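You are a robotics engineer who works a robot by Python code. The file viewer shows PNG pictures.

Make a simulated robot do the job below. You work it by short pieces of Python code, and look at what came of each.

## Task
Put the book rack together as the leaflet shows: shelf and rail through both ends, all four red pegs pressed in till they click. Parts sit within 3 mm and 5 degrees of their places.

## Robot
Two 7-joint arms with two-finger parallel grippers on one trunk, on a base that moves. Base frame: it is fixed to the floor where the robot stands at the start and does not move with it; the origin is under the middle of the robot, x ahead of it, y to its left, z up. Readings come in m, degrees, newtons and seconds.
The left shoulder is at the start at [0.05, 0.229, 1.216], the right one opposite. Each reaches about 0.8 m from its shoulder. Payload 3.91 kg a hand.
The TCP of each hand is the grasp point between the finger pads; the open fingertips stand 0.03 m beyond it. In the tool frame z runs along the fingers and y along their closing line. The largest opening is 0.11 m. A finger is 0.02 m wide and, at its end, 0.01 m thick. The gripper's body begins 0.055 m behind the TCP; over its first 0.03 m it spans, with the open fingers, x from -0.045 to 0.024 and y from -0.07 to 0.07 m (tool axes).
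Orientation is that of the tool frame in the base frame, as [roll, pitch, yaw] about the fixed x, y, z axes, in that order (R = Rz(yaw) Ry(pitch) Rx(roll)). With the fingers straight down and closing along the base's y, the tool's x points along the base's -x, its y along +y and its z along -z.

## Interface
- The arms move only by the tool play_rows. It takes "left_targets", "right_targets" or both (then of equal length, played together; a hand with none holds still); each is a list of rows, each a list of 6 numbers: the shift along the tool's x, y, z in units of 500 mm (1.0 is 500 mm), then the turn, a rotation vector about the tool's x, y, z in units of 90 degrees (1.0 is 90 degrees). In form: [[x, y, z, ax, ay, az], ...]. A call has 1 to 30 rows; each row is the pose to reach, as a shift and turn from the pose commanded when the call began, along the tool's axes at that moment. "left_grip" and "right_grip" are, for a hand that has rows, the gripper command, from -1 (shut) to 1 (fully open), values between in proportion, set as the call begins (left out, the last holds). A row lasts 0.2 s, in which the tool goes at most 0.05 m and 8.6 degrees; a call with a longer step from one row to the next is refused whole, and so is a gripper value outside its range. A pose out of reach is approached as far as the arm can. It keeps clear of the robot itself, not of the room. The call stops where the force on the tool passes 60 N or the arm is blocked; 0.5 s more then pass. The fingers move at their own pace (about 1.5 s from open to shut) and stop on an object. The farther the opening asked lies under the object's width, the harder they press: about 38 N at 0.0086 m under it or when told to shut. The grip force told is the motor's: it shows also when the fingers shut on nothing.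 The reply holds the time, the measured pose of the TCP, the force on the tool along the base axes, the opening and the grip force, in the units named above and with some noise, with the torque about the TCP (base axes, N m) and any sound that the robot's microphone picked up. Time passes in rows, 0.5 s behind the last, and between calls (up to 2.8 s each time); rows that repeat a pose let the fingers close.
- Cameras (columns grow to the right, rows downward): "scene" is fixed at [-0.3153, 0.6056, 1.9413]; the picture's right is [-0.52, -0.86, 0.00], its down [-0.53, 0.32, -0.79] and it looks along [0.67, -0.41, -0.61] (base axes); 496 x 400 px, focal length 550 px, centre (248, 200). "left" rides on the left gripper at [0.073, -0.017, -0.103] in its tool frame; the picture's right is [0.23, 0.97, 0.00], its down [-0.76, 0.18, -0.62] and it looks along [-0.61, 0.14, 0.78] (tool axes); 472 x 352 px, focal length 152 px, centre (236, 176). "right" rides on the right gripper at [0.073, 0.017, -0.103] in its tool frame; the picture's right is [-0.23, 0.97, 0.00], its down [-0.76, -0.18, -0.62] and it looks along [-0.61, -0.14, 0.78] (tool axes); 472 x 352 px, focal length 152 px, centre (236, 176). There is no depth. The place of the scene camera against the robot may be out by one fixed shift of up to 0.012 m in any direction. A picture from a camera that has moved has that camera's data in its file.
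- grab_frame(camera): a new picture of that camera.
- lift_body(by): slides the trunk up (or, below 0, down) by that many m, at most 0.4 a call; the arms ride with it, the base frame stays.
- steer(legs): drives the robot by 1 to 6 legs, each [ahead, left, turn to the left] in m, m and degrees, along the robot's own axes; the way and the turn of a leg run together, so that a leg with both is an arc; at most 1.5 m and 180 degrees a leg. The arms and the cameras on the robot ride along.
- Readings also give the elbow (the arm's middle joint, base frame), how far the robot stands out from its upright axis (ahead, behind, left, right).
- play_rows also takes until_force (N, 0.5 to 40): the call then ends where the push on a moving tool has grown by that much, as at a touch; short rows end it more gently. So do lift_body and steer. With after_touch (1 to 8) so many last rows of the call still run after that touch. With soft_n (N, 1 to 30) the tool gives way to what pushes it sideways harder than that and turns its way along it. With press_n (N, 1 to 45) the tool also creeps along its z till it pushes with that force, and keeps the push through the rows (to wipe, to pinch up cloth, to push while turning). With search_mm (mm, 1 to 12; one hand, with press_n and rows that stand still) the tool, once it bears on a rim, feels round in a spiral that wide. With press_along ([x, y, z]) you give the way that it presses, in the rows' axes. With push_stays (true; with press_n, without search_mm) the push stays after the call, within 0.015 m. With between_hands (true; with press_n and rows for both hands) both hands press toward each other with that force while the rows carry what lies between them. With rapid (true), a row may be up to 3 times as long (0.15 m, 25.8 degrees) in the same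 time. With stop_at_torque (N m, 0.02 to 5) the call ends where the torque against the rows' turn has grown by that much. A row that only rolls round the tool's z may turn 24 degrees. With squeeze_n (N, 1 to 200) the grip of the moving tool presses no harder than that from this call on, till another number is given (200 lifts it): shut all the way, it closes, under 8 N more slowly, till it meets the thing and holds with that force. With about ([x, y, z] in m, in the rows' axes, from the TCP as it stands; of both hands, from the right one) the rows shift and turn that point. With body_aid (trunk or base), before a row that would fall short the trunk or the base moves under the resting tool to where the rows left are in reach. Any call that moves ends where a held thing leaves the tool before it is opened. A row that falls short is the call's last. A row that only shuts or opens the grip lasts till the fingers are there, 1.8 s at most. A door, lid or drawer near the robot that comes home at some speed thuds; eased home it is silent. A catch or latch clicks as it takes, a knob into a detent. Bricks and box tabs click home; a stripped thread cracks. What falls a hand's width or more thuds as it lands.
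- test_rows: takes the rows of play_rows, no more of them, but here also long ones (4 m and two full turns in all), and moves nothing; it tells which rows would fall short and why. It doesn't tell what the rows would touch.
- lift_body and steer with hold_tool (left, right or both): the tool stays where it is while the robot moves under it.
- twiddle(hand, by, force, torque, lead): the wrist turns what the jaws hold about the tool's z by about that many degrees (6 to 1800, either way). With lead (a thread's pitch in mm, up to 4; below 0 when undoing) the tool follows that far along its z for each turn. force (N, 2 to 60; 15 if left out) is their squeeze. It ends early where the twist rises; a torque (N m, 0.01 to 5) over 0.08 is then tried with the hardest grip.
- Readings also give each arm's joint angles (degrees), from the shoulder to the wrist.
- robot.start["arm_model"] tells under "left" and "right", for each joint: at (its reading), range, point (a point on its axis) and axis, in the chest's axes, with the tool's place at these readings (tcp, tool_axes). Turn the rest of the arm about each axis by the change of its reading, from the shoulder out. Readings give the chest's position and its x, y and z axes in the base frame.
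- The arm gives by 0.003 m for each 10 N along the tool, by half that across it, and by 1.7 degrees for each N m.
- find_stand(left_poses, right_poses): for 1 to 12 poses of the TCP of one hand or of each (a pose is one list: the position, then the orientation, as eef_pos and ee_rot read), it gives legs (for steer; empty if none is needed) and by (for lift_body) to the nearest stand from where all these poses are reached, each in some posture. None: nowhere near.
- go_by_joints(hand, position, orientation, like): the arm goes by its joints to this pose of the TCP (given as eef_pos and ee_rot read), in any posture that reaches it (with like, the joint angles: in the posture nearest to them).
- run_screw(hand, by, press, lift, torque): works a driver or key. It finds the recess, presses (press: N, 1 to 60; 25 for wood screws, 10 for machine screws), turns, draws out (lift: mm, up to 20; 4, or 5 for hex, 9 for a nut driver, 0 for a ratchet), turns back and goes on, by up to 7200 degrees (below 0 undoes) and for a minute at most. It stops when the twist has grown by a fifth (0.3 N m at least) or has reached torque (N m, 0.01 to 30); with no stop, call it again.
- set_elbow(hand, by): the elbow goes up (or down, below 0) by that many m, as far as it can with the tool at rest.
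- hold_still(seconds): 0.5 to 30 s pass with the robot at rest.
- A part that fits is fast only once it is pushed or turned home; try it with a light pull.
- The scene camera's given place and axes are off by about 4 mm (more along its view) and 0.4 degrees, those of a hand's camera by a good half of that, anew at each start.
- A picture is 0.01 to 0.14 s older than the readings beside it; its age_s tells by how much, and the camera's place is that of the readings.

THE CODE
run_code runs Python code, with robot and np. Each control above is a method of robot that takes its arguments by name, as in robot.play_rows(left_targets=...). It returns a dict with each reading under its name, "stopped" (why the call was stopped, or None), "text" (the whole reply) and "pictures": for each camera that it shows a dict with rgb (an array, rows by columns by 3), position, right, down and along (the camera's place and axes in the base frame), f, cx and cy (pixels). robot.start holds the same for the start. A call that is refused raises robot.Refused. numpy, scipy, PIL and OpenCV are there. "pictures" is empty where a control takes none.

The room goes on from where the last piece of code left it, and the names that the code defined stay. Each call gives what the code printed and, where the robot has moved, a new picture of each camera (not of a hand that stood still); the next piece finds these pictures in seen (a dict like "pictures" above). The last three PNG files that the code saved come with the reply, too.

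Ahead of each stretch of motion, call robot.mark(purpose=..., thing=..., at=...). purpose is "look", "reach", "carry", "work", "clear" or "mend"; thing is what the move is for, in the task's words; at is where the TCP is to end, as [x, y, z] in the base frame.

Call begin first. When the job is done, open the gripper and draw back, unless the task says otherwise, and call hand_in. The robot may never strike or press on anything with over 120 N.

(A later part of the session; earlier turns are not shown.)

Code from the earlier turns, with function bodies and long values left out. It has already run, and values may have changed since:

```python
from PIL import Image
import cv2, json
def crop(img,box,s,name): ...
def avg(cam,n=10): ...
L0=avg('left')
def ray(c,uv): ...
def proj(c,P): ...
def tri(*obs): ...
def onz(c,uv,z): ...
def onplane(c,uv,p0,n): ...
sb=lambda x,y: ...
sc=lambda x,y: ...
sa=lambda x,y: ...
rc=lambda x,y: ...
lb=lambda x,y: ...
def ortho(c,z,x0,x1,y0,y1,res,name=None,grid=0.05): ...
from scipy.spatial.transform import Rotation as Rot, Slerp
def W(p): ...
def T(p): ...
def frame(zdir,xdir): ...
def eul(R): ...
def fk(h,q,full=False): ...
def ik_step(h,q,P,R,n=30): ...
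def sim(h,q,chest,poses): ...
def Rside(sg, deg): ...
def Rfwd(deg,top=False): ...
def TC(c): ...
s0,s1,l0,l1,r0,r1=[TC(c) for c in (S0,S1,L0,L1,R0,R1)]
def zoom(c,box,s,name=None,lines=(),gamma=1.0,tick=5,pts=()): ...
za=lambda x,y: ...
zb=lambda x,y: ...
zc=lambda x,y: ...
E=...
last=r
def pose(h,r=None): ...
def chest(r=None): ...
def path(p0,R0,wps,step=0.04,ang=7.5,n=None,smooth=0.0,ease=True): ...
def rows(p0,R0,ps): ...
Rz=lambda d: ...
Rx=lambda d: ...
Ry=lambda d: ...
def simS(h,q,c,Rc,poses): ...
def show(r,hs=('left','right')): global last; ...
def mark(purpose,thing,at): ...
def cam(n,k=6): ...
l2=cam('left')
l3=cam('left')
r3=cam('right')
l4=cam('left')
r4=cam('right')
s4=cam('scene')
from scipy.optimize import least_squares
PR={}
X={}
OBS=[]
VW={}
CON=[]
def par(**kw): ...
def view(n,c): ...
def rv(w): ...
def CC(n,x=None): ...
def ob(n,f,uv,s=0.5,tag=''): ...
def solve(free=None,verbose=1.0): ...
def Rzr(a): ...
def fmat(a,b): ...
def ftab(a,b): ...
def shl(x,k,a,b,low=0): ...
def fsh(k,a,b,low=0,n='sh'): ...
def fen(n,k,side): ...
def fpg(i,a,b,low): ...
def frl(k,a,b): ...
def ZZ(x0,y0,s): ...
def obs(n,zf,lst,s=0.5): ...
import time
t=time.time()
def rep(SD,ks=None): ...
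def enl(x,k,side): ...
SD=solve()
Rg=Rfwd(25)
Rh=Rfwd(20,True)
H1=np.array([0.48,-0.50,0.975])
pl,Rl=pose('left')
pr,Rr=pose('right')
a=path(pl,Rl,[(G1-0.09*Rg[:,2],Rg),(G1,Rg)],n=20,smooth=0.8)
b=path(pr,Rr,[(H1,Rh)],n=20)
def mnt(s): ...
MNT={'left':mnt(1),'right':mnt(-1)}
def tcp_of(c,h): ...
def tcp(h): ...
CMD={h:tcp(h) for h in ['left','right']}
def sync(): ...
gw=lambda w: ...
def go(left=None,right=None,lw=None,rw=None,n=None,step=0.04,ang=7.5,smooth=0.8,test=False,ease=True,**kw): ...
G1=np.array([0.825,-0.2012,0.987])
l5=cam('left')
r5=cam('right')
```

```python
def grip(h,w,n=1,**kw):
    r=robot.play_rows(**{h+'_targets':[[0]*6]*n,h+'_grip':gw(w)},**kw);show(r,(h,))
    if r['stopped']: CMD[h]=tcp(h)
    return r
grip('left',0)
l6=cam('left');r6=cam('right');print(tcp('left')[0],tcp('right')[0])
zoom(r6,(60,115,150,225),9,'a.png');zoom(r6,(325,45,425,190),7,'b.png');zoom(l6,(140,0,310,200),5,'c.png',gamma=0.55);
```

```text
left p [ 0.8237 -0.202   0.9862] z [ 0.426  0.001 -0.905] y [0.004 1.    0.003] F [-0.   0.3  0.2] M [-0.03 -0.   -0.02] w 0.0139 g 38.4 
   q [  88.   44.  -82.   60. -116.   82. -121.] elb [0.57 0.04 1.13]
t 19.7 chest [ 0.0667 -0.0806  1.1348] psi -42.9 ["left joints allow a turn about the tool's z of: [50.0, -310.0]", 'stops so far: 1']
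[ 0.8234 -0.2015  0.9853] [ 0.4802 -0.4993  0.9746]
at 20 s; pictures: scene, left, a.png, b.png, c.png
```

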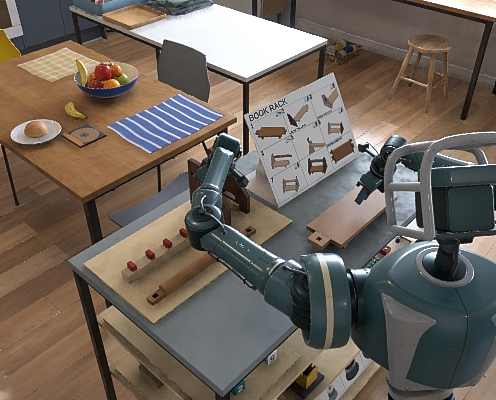

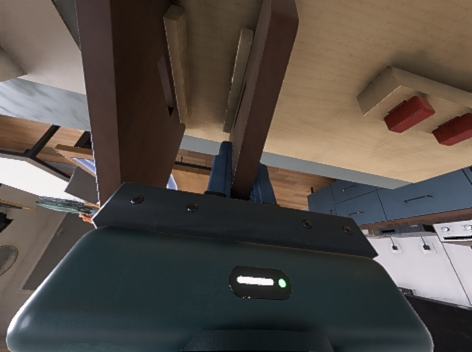

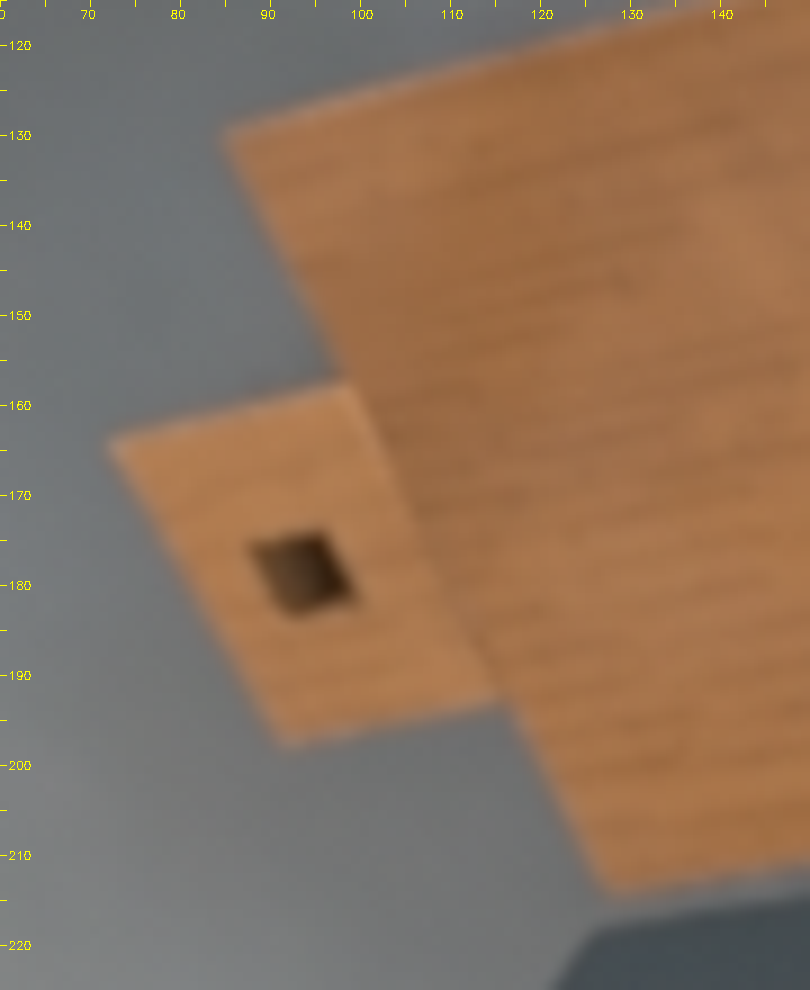

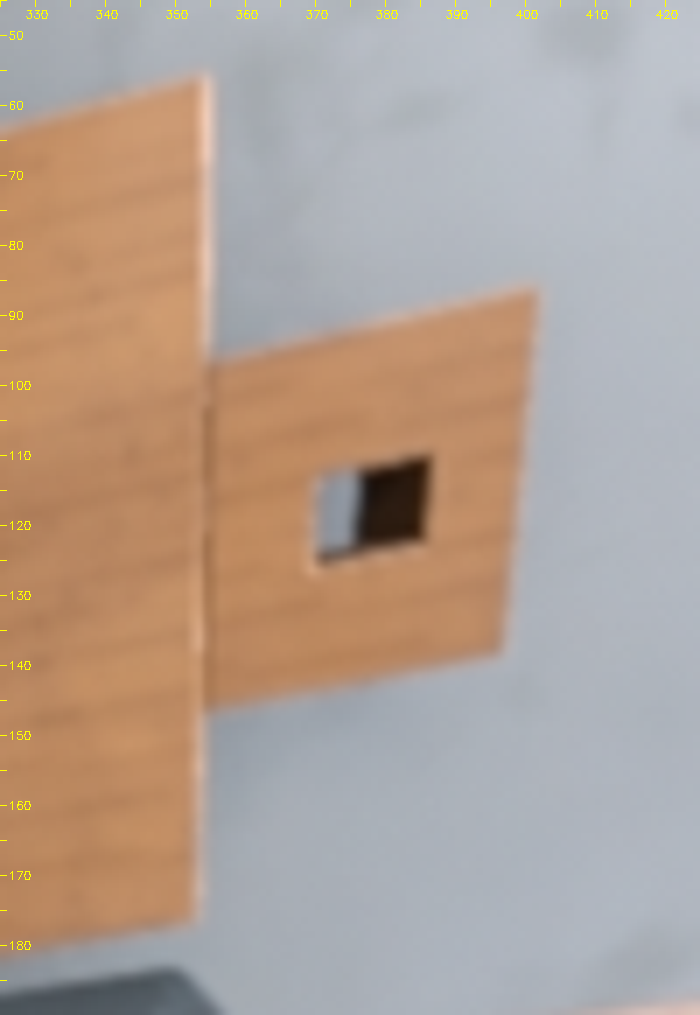

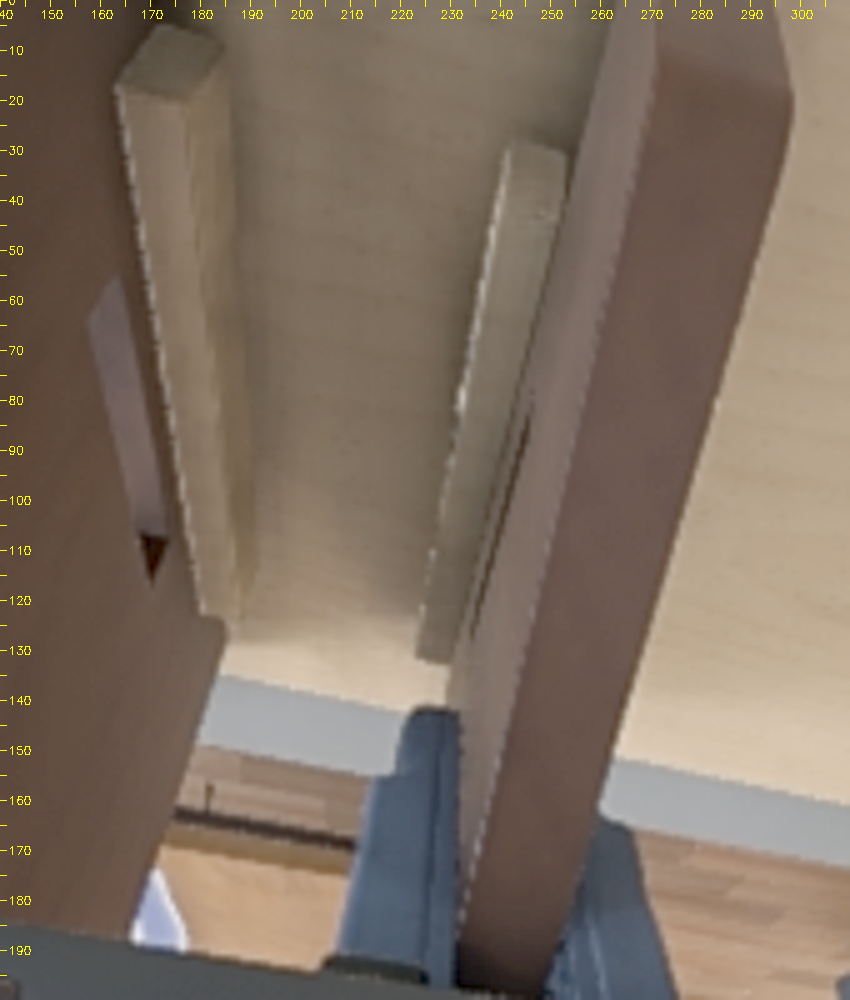

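```python
view('r6',r6);view('l6',l6)
par(td=(0.0005,.001),hs=([.006,.0065],.002))
def shl(x,k,a,b,low=0):
    d=x['shd']
    if k=='q': return np.array([a[0]*x['hs'][0],b*(d[0]+d[4]+a[1]*x['hs'][1]),d[5]-x['td']-low*(d[6]-2*x['td'])])
    p={'c':[a*d[1],b*d[0]],'t':[a*d[3],b*(d[0]+d[2])],'r':[a*d[3],b*d[0]],'h':[0,b*(d[0]+d[4])]}[k]
    return np.r_[p,d[5]-low*d[6]-(0 if k=='c' else x['td']*(1-2*low))]
obs('r6',ZZ(60,115,9),[(fsh('c',1,1),(218,131)),(fsh('c',-1,1),(606,899)),(fsh('t',1,1),(102,439)),(fsh('t',-1,1),(283,750)),(fsh('q',(1,1),1),(244,542)),(fsh('q',(1,-1),1),(323,529)),(fsh('q',(-1,-1),1),(364,604)),(fsh('q',(-1,1),1),(288,619))],0.35)
obs('r6',ZZ(325,45,7),[(fsh('c',1,-1),(214,71)),(fsh('c',-1,-1),(201,921)),(fsh('t',1,-1),(540,285)),(fsh('t',-1,-1),(503,655)),(fsh('q',(1,1),-1),(433,454)),(fsh('q',(1,-1),-1),(318,477)),(fsh('q',(-1,-1),-1),(314,567)),(fsh('q',(-1,1),-1),(425,542)),(fsh('q',(1,1),-1,1),(360,468))],0.35)
obs('r6',ZZ(0,0,2.5),[(fmat(-1,-1),(259,174))],1.0)
obs('l6',ZZ(140,0,5),[(fen('e2',('s',-1,-1),1),(119,272)),(fen('e2',('s',-1,1),1),(85,322)),(fen('e2',('s',1,-1),1),(168,536)),(fen('e2',('s',1,1),1),(152,586)),(fen('e2','rb',1),(228,630)),(fen('e1','ft',-1),(658,52)),(fen('e1','ft',1),(798,98))],0.6)
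obs('l6',ZZ(100,0,4),[(fpg(3,1,-1,1),(1135,479))],0.7)
PR['ed'][0][1]=0.007;PR['ed'][1][1]=0.0002
SD=solve();rep(SD)
```

```text
res 147 r6 (259, 174) [-1.4  0.7]
cs [ 0.0005 -0.0017  0.0077  0.0003  0.004  -0.001 ] +- [0.0038 0.0042 0.0026 0.0026 0.0023 0.0017]
cl [-0.0022 -0.0004  0.      0.0043  0.0006 -0.0026] +- [0.0009 0.0012 0.0011 0.0017 0.0011 0.0011]
cr [-0.001  -0.0006 -0.001   0.0032 -0.0005 -0.0029] +- [0.0007 0.001  0.0012 0.002  0.0016 0.0015]
zt [0.8786] +- [0.0017]
mt [0.0076] +- [0.001]
mat [ 0.7681 -0.0826 -0.0032  0.1497  0.2651] +- [0.0009 0.0009 0.0017 0.0005 0.0005]
tab [ 0.6744 -0.3113  0.0087  0.2982  0.5087] +- [0.0017 0.0142 0.0023 0.0008 0.0142]
sh [ 0.4918 -0.4724  0.0067] +- [0.0005 0.0004 0.0018]
shd [0.15   0.06   0.041  0.025  0.0219 0.0429 0.0126] +- [0.0005 0.0002 0.0003 0.0002 0.0003 0.0011 0.0009]
e1 [ 0.8181 -0.2021  0.0015] +- [0.001  0.0009 0.0034]
e2 [ 0.8184 -0.2822 -0.0011] +- [0.0011 0.0009 0.0037]
ed [0.0796 0.0067 0.0642 0.1624 0.0322] +- [0.0004 0.0001 0.0007 0.0006 0.0008]
sld [0.025  0.0363 0.0075 0.0561 0.118  0.0128] +- [0.0003 0.0007 0.0003 0.0008 0.0007 0.0006]
pg [ 0.7796  0.1183  0.7794  0.0577  0.7792 -0.0022  0.7789 -0.0622] +- [0.001  0.0012 0.001  0.0012 0.001  0.0011 0.001  0.001 ]
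pd [0.0127 0.0059 0.0447 0.0153] +- [0.0001 0.0003 0.0007 0.0007]
rl [ 0.6736 -0.0417 -0.0027  0.0135] +- [0.001  0.0009 0.0034 0.0007]
rw [0.0111] +- [0.0008]
so [-0.0048] +- [0.0006]
td [-0.] +- [0.0004]
hs [0.0061 0.0072] +- [0.0001 0.0001]
at 20 s; pictures: none, as the robot has not moved
```

```python
sync()
p,R=CMD['left']
slot=np.r_[X['e1'][0]+X['so'],p[1],X['zt']+X['mt']+X['sld'][1]]
E1t=R.T@(slot-p);print(E1t)
Rf=Rzr(X['sh'][2])@Rfwd(25.15)
def shp(u,v,z,n='sh'): return np.r_[X[n][:2],X['zt']]+Rzr(X[n][2])@[u,v,z]
zc_=X['shd'][5]-X['shd'][6]/2
Ppre=shp(0,0.15+0.041+0.007+0.008,zc_+0.0015)-Rf@E1t;print(Ppre)
mark('carry','first end',Ppre)
go(left=[(p+[0,0,0.028],R)],step=0.012)
if not last['stopped']:
    go(left=[(p+[-0.01,0,0.06],R),([0.55,-0.25,1.04],Rf),(Ppre+[0,0,0.02],Rf),(Ppre,Rf)],right=[([0.482,-0.50,0.959],Rh)],step=0.03)
l7=cam('left');r7=cam('right');s7=cam('scene')
zoom(r7,(0,90,150,240),7,'a.png',gamma=0.6);zoom(l7,(100,0,310,200),5,'b.png',gamma=0.6);
```

```text
[ 0.0358 -0.0001  0.0526]
[ 0.5005 -0.2662  0.9796]
left p [ 0.8253 -0.2009  1.0148] z [ 0.424  0.001 -0.906] y [0.004 1.    0.003] F [ 0.2 -0.6 -2.1] M [0.02 0.05 0.02] w 0.0135 g 37.9 
   q [  91.   44.  -82.   59. -115.   85. -123.] elb [0.57 0.04 1.14]
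t 20.9 chest [ 0.067  -0.0807  1.1348] psi -42.9 ["left joints allow a turn about the tool's z of: [50.0, -310.0]", 'stops so far: 1']
   left tcp [ 0.8255 -0.2017  1.015 ] off mm [ 2.1 -0.2  1.7] deg [ 0.16 -0.03 -0.03]
left p [ 0.5024 -0.2647  0.981 ] z [ 0.423  0.    -0.906] y [-0.007  1.    -0.003] F [-0.  -0.4 -2.2] M [-0.01  0.    0.01] w 0.0135 g 38.2 
   q [  97.   36.  -95.  116. -106.  100.  -59.] elb [ 0.56 -0.    1.17]
right p [ 0.4812 -0.5011  0.9594] z [ 0.344  0.001 -0.939] y [-0.001 -1.    -0.002] F [-0.1  0.1  0.4] M [0.03 0.02 0.04] w 0.0206 g 0.3 
   q [ 88.  17. -87.  72. -96.  72.  12.] elb [ 0.12 -0.54  1.13]
t 24.1 chest [ 0.0668 -0.0806  1.1348] psi -42.9 ["left joints allow a turn about the tool's z of: [110.0, -230.0]", "right joints allow a turn about the tool's z of: [160.0, -180.0]", 'stops so far: 1']
   left tcp [ 0.5017 -0.2648  0.9814] off mm [1.2 1.4 1.8] deg [-0.11  0.17  0.05]
   right tcp [ 0.4832 -0.5014  0.9584] off mm [ 1.2 -1.4 -0.6] deg [ 0.08  0.04 -0.15]
at 24 s; pictures: scene, right, left, a.png, b.png
```

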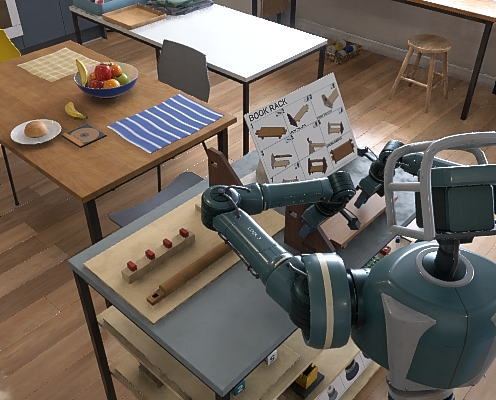

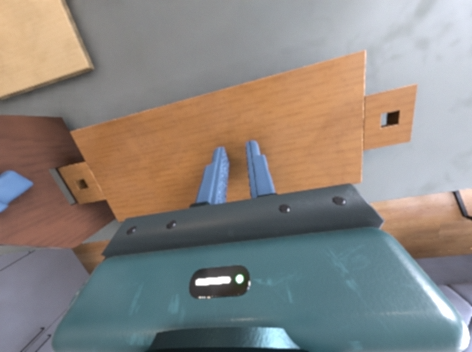

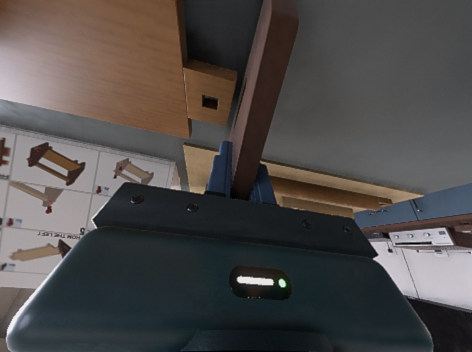

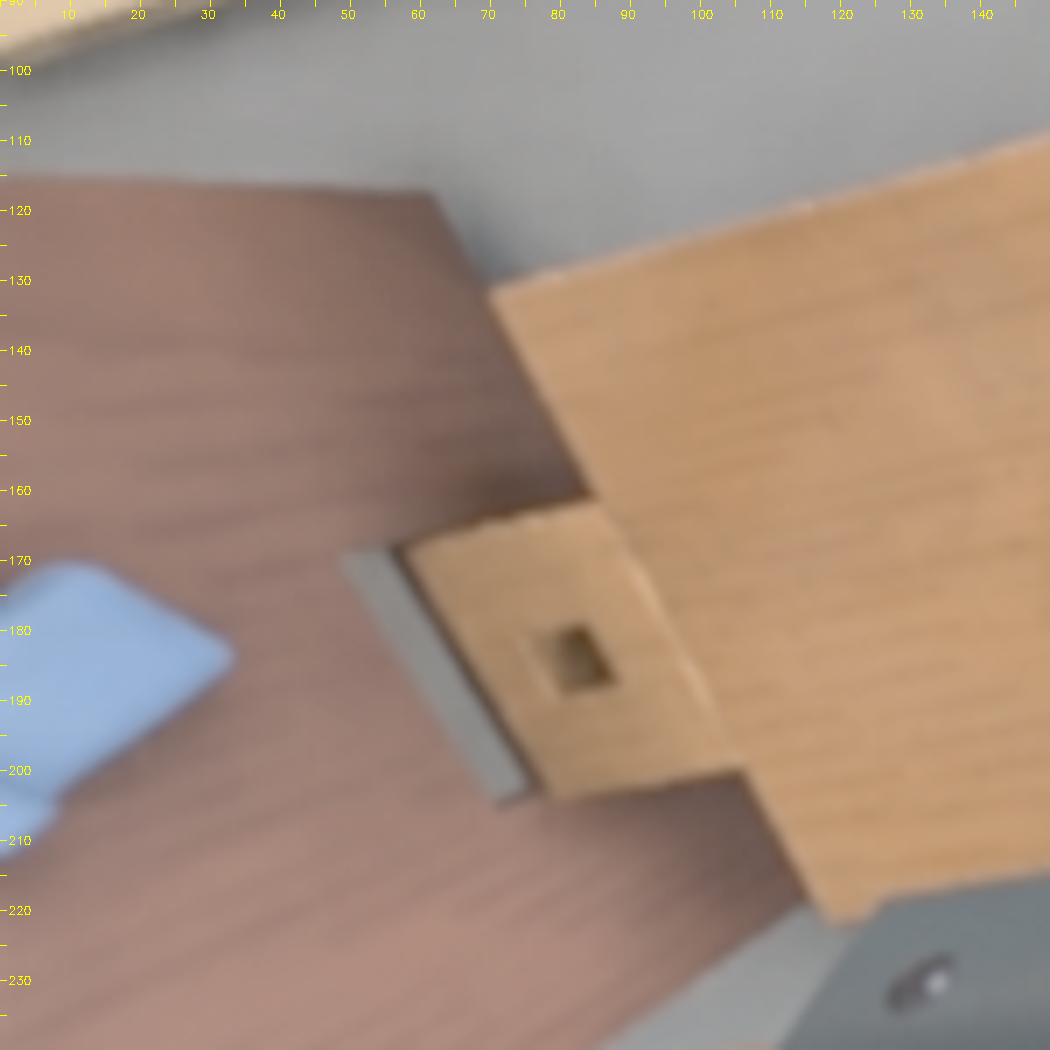

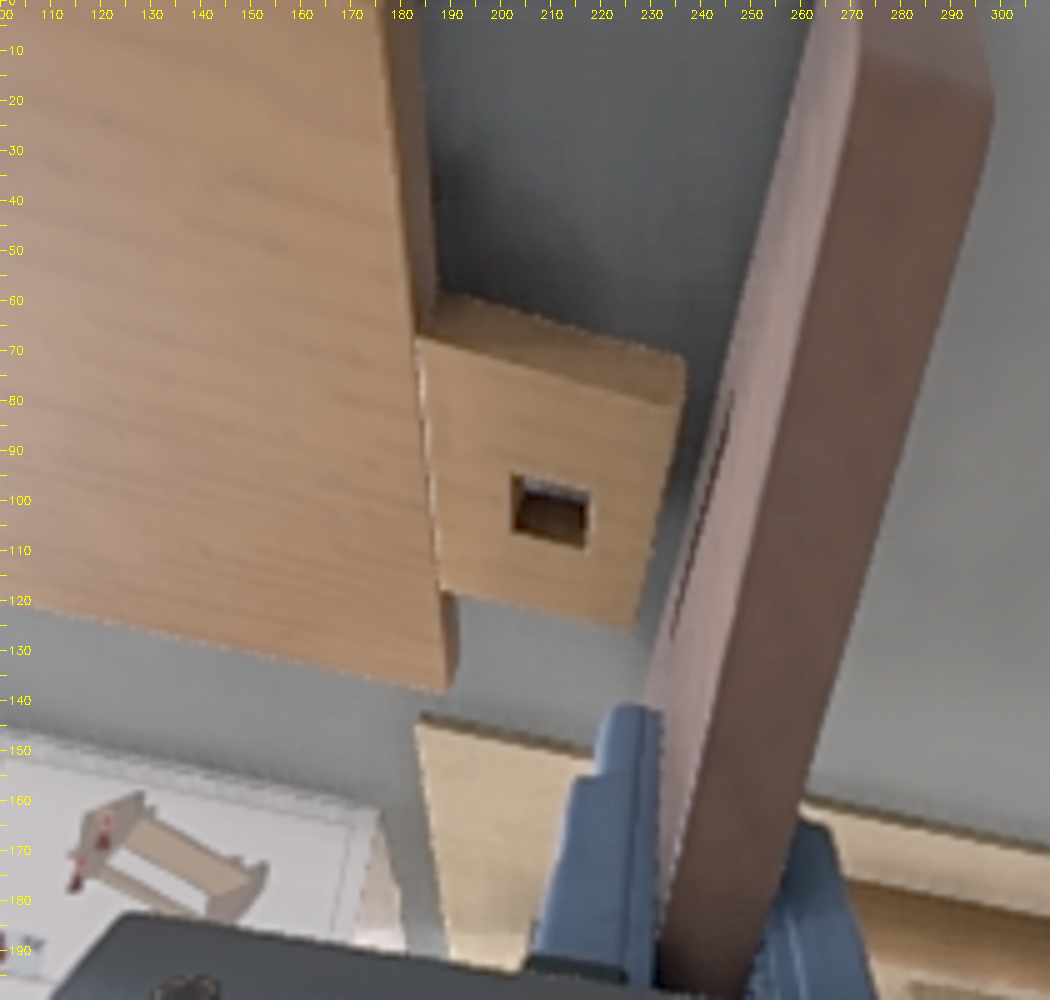

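```python
def view(n,c):
    VW[n]=c
    if n[0]!='s': par(**{'v_'+n:([0]*6,[.0005]*3+[.0015]*3)})
for k in PR:
    if k.startswith('v_'): PR[k][1][:]=[.0005]*3+[.0015]*3
view('r7',r7);view('l7',l7)
p,R=tcp('left');sl=p+R@E1t;print('slot by kin',sl)
par(a7=(np.r_[sl,0,0.003,0.007],[.003,.0006,.003,.004,.006,.004]))
def fe6(n,k,side): return lambda x:x[n][:3]+rv(x[n][3:])@(enl(x,k,side)-[x['so'],0,x['sld'][1]])
obs('r7',ZZ(0,90,7),[(fsh('c',1,1),(487,291)),(fsh('c',-1,1),(832,929)),(fsh('t',1,1),(402,545)),(fsh('t',-1,1),(553,802)),(fsh('r',1,1),(596,499)),(fsh('r',-1,1),(742,769)),(fe6('a7',('s',1,1),-1),(336,555)),(fe6('a7',('s',-1,1),-1),(496,812)),(fe6('a7','rb',-1),(434,192))],0.35)
obs('l7',ZZ(100,0,5),[(fsh('t',-1,1),(684,408)),(fsh('t',-1,1,1),(686,356)),(fsh('t',1,1),(635,630)),(fsh('c',1,1),(448,694)),(fsh('q',(-1,-1),1),(509,472)),(fsh('q',(-1,1),1),(593,492)),(fsh('q',(1,1),1),(586,550)),(fsh('q',(1,-1),1),(510,533)),(fmat(-1,-1),(415,725)),(fe6('a7','ft',-1),(860,53)),(fe6('a7','ft',1),(998,98))],0.4)
SD=solve();rep(SD,['a7','sh','shd','sld','so','zt','mt','cl','cr','hs'])
print('tenon line at slot',shp(0,X['a7'][1]-X['sh'][1],X['shd'][5]-X['shd'][6]/2))
Image.fromarray(zoom(l7,(0,120,180,280),6,gamma=0.8)).rotate(180).save('a.png')
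```

```text
slot by kin [ 0.4914 -0.2651  0.9186]
res 28 r4 (877, 474) [-1.2 -0.1]
res 36 r1 (103, 503) [-1.1 -0.1]
res 147 r6 (259, 174) [-1.4  0.8]
res 152 l6 (228, 630) [-0.1  1.4]
a7 [ 0.4917 -0.2657  0.9175 -0.0003 -0.0024  0.0088] +- [0.0006 0.0005 0.0013 0.0039 0.0043 0.0035]
sh [ 0.4918 -0.4723  0.0068] +- [0.0005 0.0004 0.0018]
shd [0.1498 0.06   0.0412 0.0252 0.0219 0.0432 0.0127] +- [0.0004 0.0002 0.0003 0.0001 0.0002 0.0011 0.0006]
sld [0.0252 0.0364 0.0076 0.056  0.1179 0.0128] +- [0.0002 0.0005 0.0003 0.0008 0.0007 0.0006]
so [-0.0054] +- [0.0004]
zt [0.8788] +- [0.0016]
mt [0.0077] +- [0.001]
cl [-0.0023 -0.0004 -0.0003  0.0034  0.0003 -0.002 ] +- [0.0006 0.0011 0.001  0.0018 0.0013 0.0013]
cr [-0.0018  0.0004 -0.0013  0.004   0.0007 -0.0037] +- [0.0007 0.0009 0.0011 0.0019 0.0015 0.0016]
hs [0.0061 0.0073] +- [0.0001 0.0001]
tenon line at slot [ 0.4904 -0.2657  0.9158]
at 24 s; pictures: a.png
```

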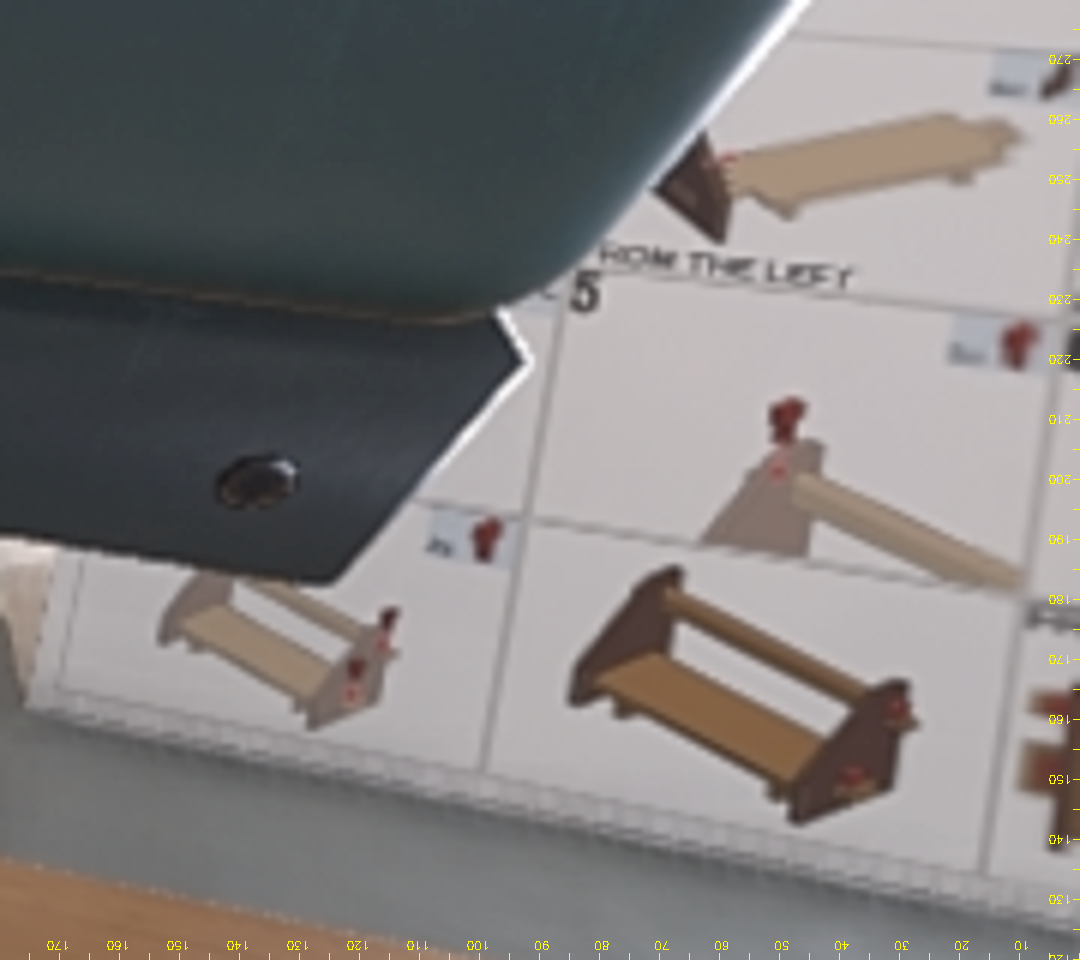

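```python
sync()
pr,Rr=CMD['right']
mark('work','shelf',pr+[0,0,-0.006])
r=robot.play_rows(right_targets=[[0]*6]*4,press_n=8,press_along=[float(a) for a in Rr.T@[0,0,-1]],push_stays=True);show(r,('right',));print(tcp('right')[0])
p,R=CMD['left']
p1=p+[-0.0011,-0.005,-0.0022];ax=Rzr(X['sh'][2])@[0,-1,0]
mark('work','first end',p1+0.046*ax)
go(left=[(p1,R),(p1+0.016*ax,R)],step=0.003,until_force=4,smooth=0,ease=False)
l8=cam('left');r8=cam('right')
zoom(r8,(0,90,150,240),7,'a.png',gamma=0.6);zoom(l8,(100,0,310,200),5,'b.png',gamma=0.6);
```

```text
right p [ 0.4828 -0.5018  0.955 ] z [ 0.345 -0.002 -0.938] y [-0.002 -1.     0.002] F [-1.5 -0.3  7.9] M [-0.01  0.03 -0.02] w 0.0207 g 0.1 
   q [ 88.  17. -87.  72. -97.  72.  12.] elb [ 0.12 -0.54  1.12]
t 25.0 chest [ 0.0665 -0.0809  1.136 ] psi -42.9 ["right joints allow a turn about the tool's z of: [160.0, -180.0]", 'stops so far: 1']
[ 0.4823 -0.5018  0.955 ]
left p [ 0.5013 -0.2768  0.9789] z [ 0.426  0.007 -0.905] y [-0.003  1.     0.006] F [ 0.5  0.4 -3.5] M [ 0.04  0.04 -0.01] w 0.0135 g 37.8 
   q [  97.   34.  -95.  113. -106.  100.  -60.] elb [ 0.56 -0.01  1.17]
t 26.7 chest [ 0.0666 -0.081   1.1358] psi -42.9 ["left joints allow a turn about the tool's z of: [110.0, -230.0]", 'stops so far: 1', "stopped in row 6 (left hand): the force on the tool changed by as much as was asked; the commanded pose now lies on the row's line, as far along as the tool got"]
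   left tcp [ 0.5002 -0.2761  0.9798] off mm [-0.5  9.7  0.6] deg [ 0.47 -0.02 -0.2 ]
at 27 s; pictures: scene, right, left, a.png, b.png
```

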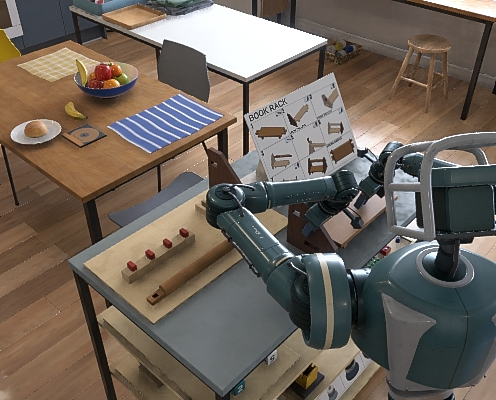

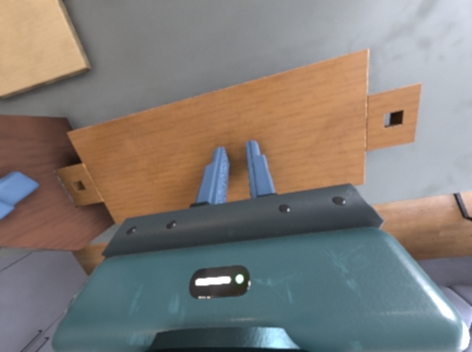

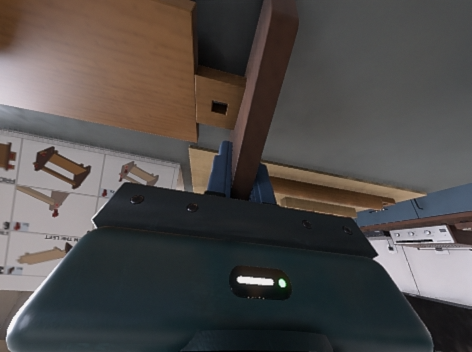

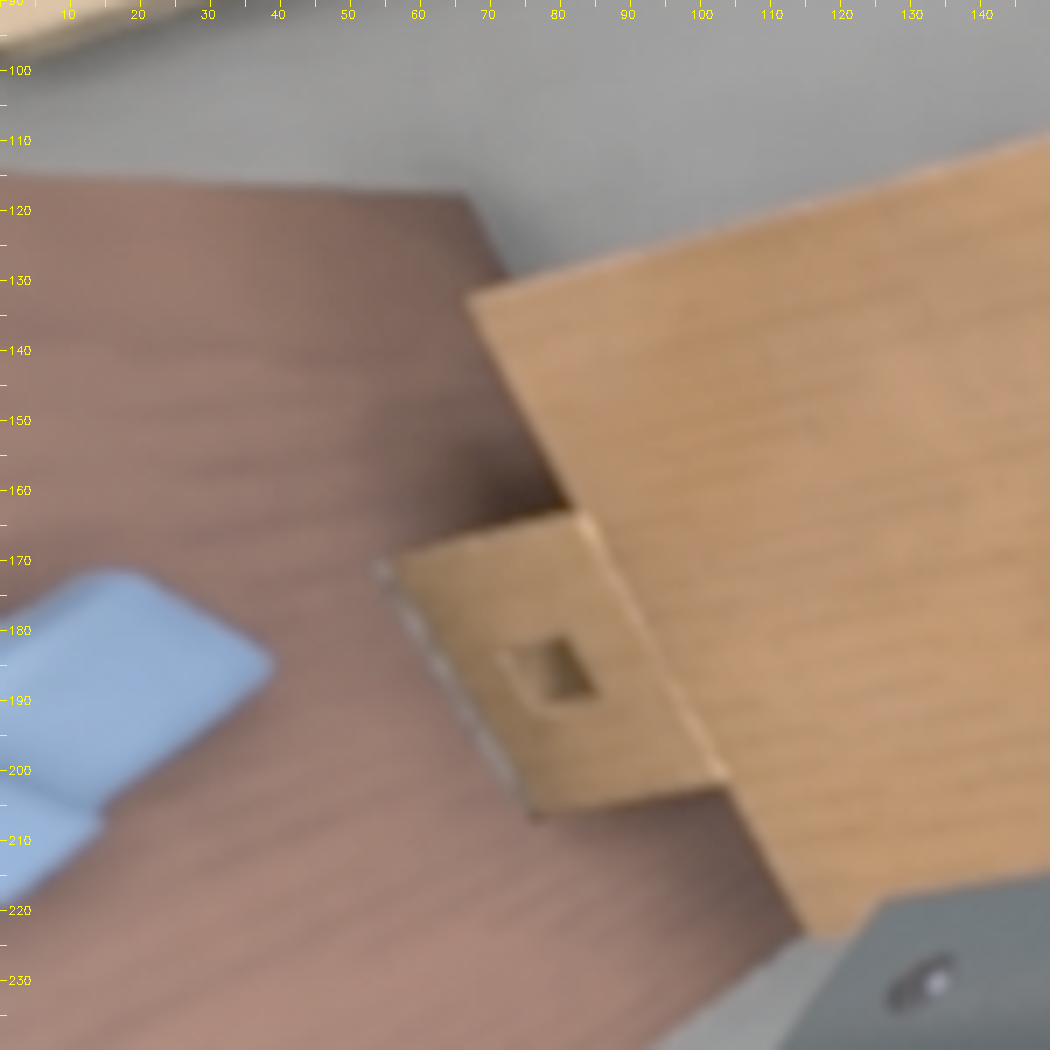

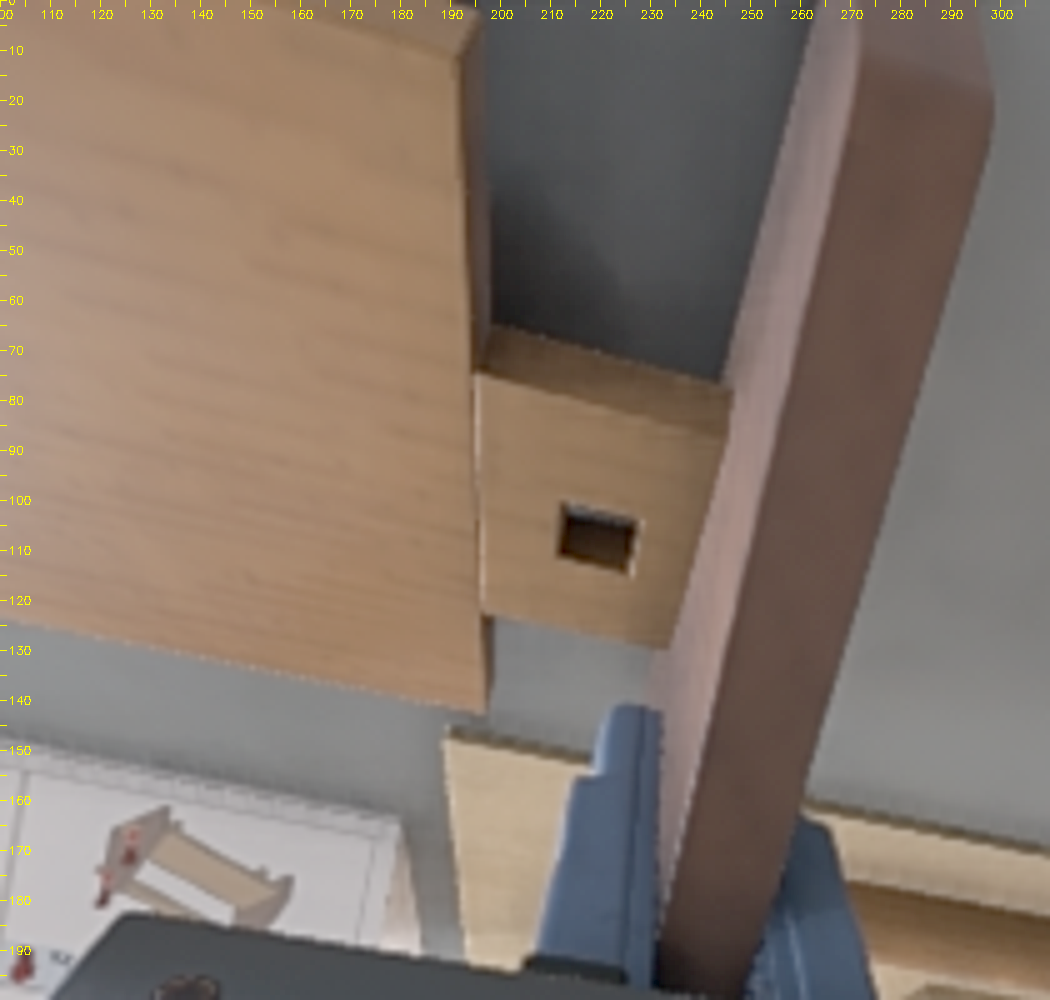

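```python
p,R=CMD['left']
p1=p+[0,-0.0005,-0.001]
go(left=[(p1,R),(p1+0.041*ax,R)],test=True)
ps=[(p1,R)]+[(p1+d*ax,R) for d in [0.002,0.004,0.007,0.011,0.016,0.021,0.026,0.031,0.035,0.038,0.040,0.042]]
r=robot.play_rows(left_targets=rows(p,R,ps),until_force=6);show(r);CMD['left']=tcp('left');print(CMD['left'][0])
l8=cam('left');r8=cam('right')
zoom(r8,(0,90,150,240),7,'a.png',gamma=0.6);zoom(l8,(140,0,350,200),5,'b.png',gamma=0.6);
```

```text
2 every row is in reach
left p [ 0.5023 -0.3172  0.9791] z [ 0.423  0.008 -0.906] y [-0.009  1.     0.005] F [ 0.5  5.1 -3.3] M [ 0.25 -0.06 -0.08] w 0.0135 g 37.9 
   q [  96.   27.  -95.  104. -107.  100.  -61.] elb [ 0.55 -0.05  1.17]
right p [ 0.4831 -0.5024  0.955 ] z [ 0.344 -0.002 -0.939] y [-0.001 -1.     0.002] F [-0.8 -1.5  8.1] M [-0.03  0.01  0.07] w 0.0201 g 0.1 
   q [ 88.  17. -87.  72. -97.  72.  12.] elb [ 0.12 -0.54  1.12]
t 29.7 chest [ 0.0667 -0.0806  1.1358] psi -42.9 ["left joints allow a turn about the tool's z of: [110.0, -240.0]", 'stops so far: 1']
[ 0.5009 -0.3159  0.9789]
at 30 s; pictures: scene, left, a.png, b.png
```

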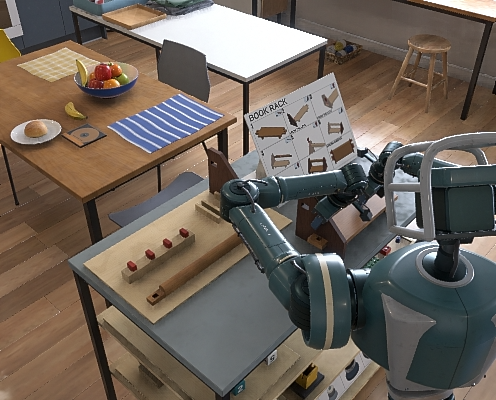

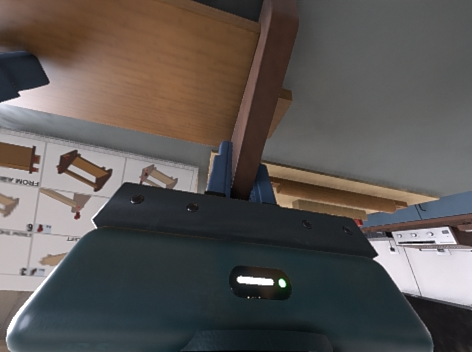

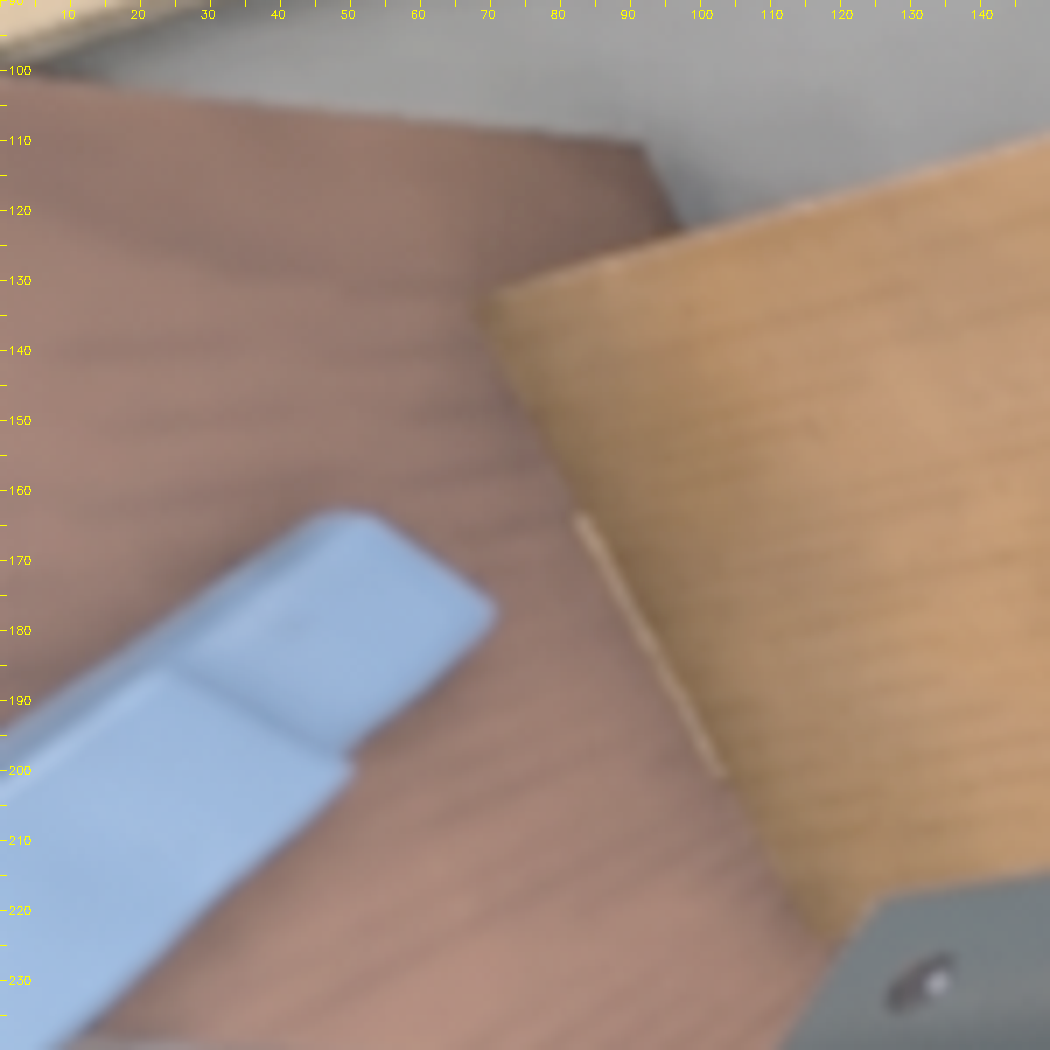

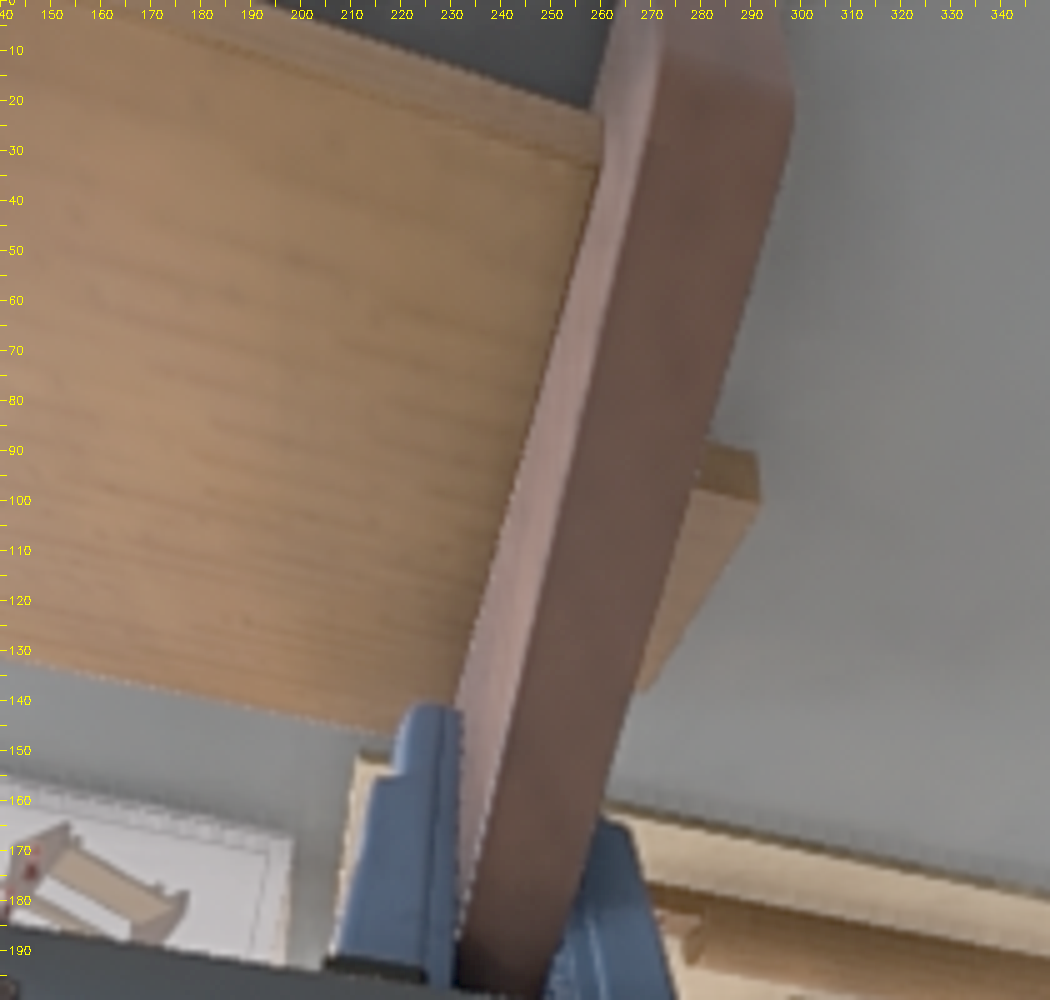

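```python
view('r8',r8);view('l8',l8)
p,R=tcp('left');c=CC('r8');z8=ZZ(0,90,7)
for t in [0.015,0.017]:
    print([ (R.T@(onplane(c,z8(*q),p-t*R[:,1],R[:,1])-p)).round(4) for q in [(360,505),(500,610),(175,668),(342,752)]])
c=CC('l3');p3,R3=tcp_of(l3,'left')
def finger(p,R,w):
    return [np.array([p+R@[x,s*w/2,z] for x,z in [(0.01,-0.03),(0.01,0.03),(-0.01,0.03),(-0.01,-0.03)]]) for s in (1,-1)]
zoom(c,(130,110,340,220),6,'a.png',lines=finger(p3,R3,0.11))
zoom(CC('r7'),(185,130,285,210),10,'b.png',lines=finger(*tcp_of(r7,'right'),0.0206))
RP=Rside(1,60)
def pegc(i): return np.r_[X['pg'][i],X['zt']+X['mt']+X['pd'][2]-X['pd'][3]/2]
def peggrip(i,sg): return pegc(i)+[0,-sg*0.0005,0.0028]-0.03*Rside(sg,60)[:,2]
G=peggrip(0,1);print(G)
wp=[(p+[-0.035,0,0.115],R),([0.62,-0.02,1.07],Slerp([0,1],Rot.from_matrix([R,RP]))(0.6).as_matrix()),(G+[0,0.008,0.022],RP)]
go(left=wp+[(G,RP)],test=True)
simS('left',last['left_joint angles'],*chest(),[(str(i),*w) for i,w in enumerate(wp)])
```

```text
[array([-0.0085, -0.015 ,  0.0331]), array([ 0.0114, -0.015 ,  0.0329]), array([-0.0061, -0.015 ,  0.0051]), array([ 0.0115, -0.015 ,  0.0063])]
[array([-0.009 , -0.017 ,  0.0318]), array([ 0.0107, -0.017 ,  0.0316]), array([-0.0066, -0.017 ,  0.0042]), array([ 0.0107, -0.017 ,  0.0053])]
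[0.7798 0.144  0.9415]
21 every row is in reach
left 0 [107.  23. -86. 103. -94. 111. -61.] err 0.0000 elbow [ 0.53 -0.06  1.22]
left 1 [ 94.  99. -76. 110. -64.  83. -72.] err 0.0000 elbow [0.45 0.3  1.14]
left 2 [  84.   87. -107.   39.  -13.   89. -106.] err 0.0000 elbow [0.49 0.26 1.13]
at 30 s; pictures: scene, a.png, b.png
```

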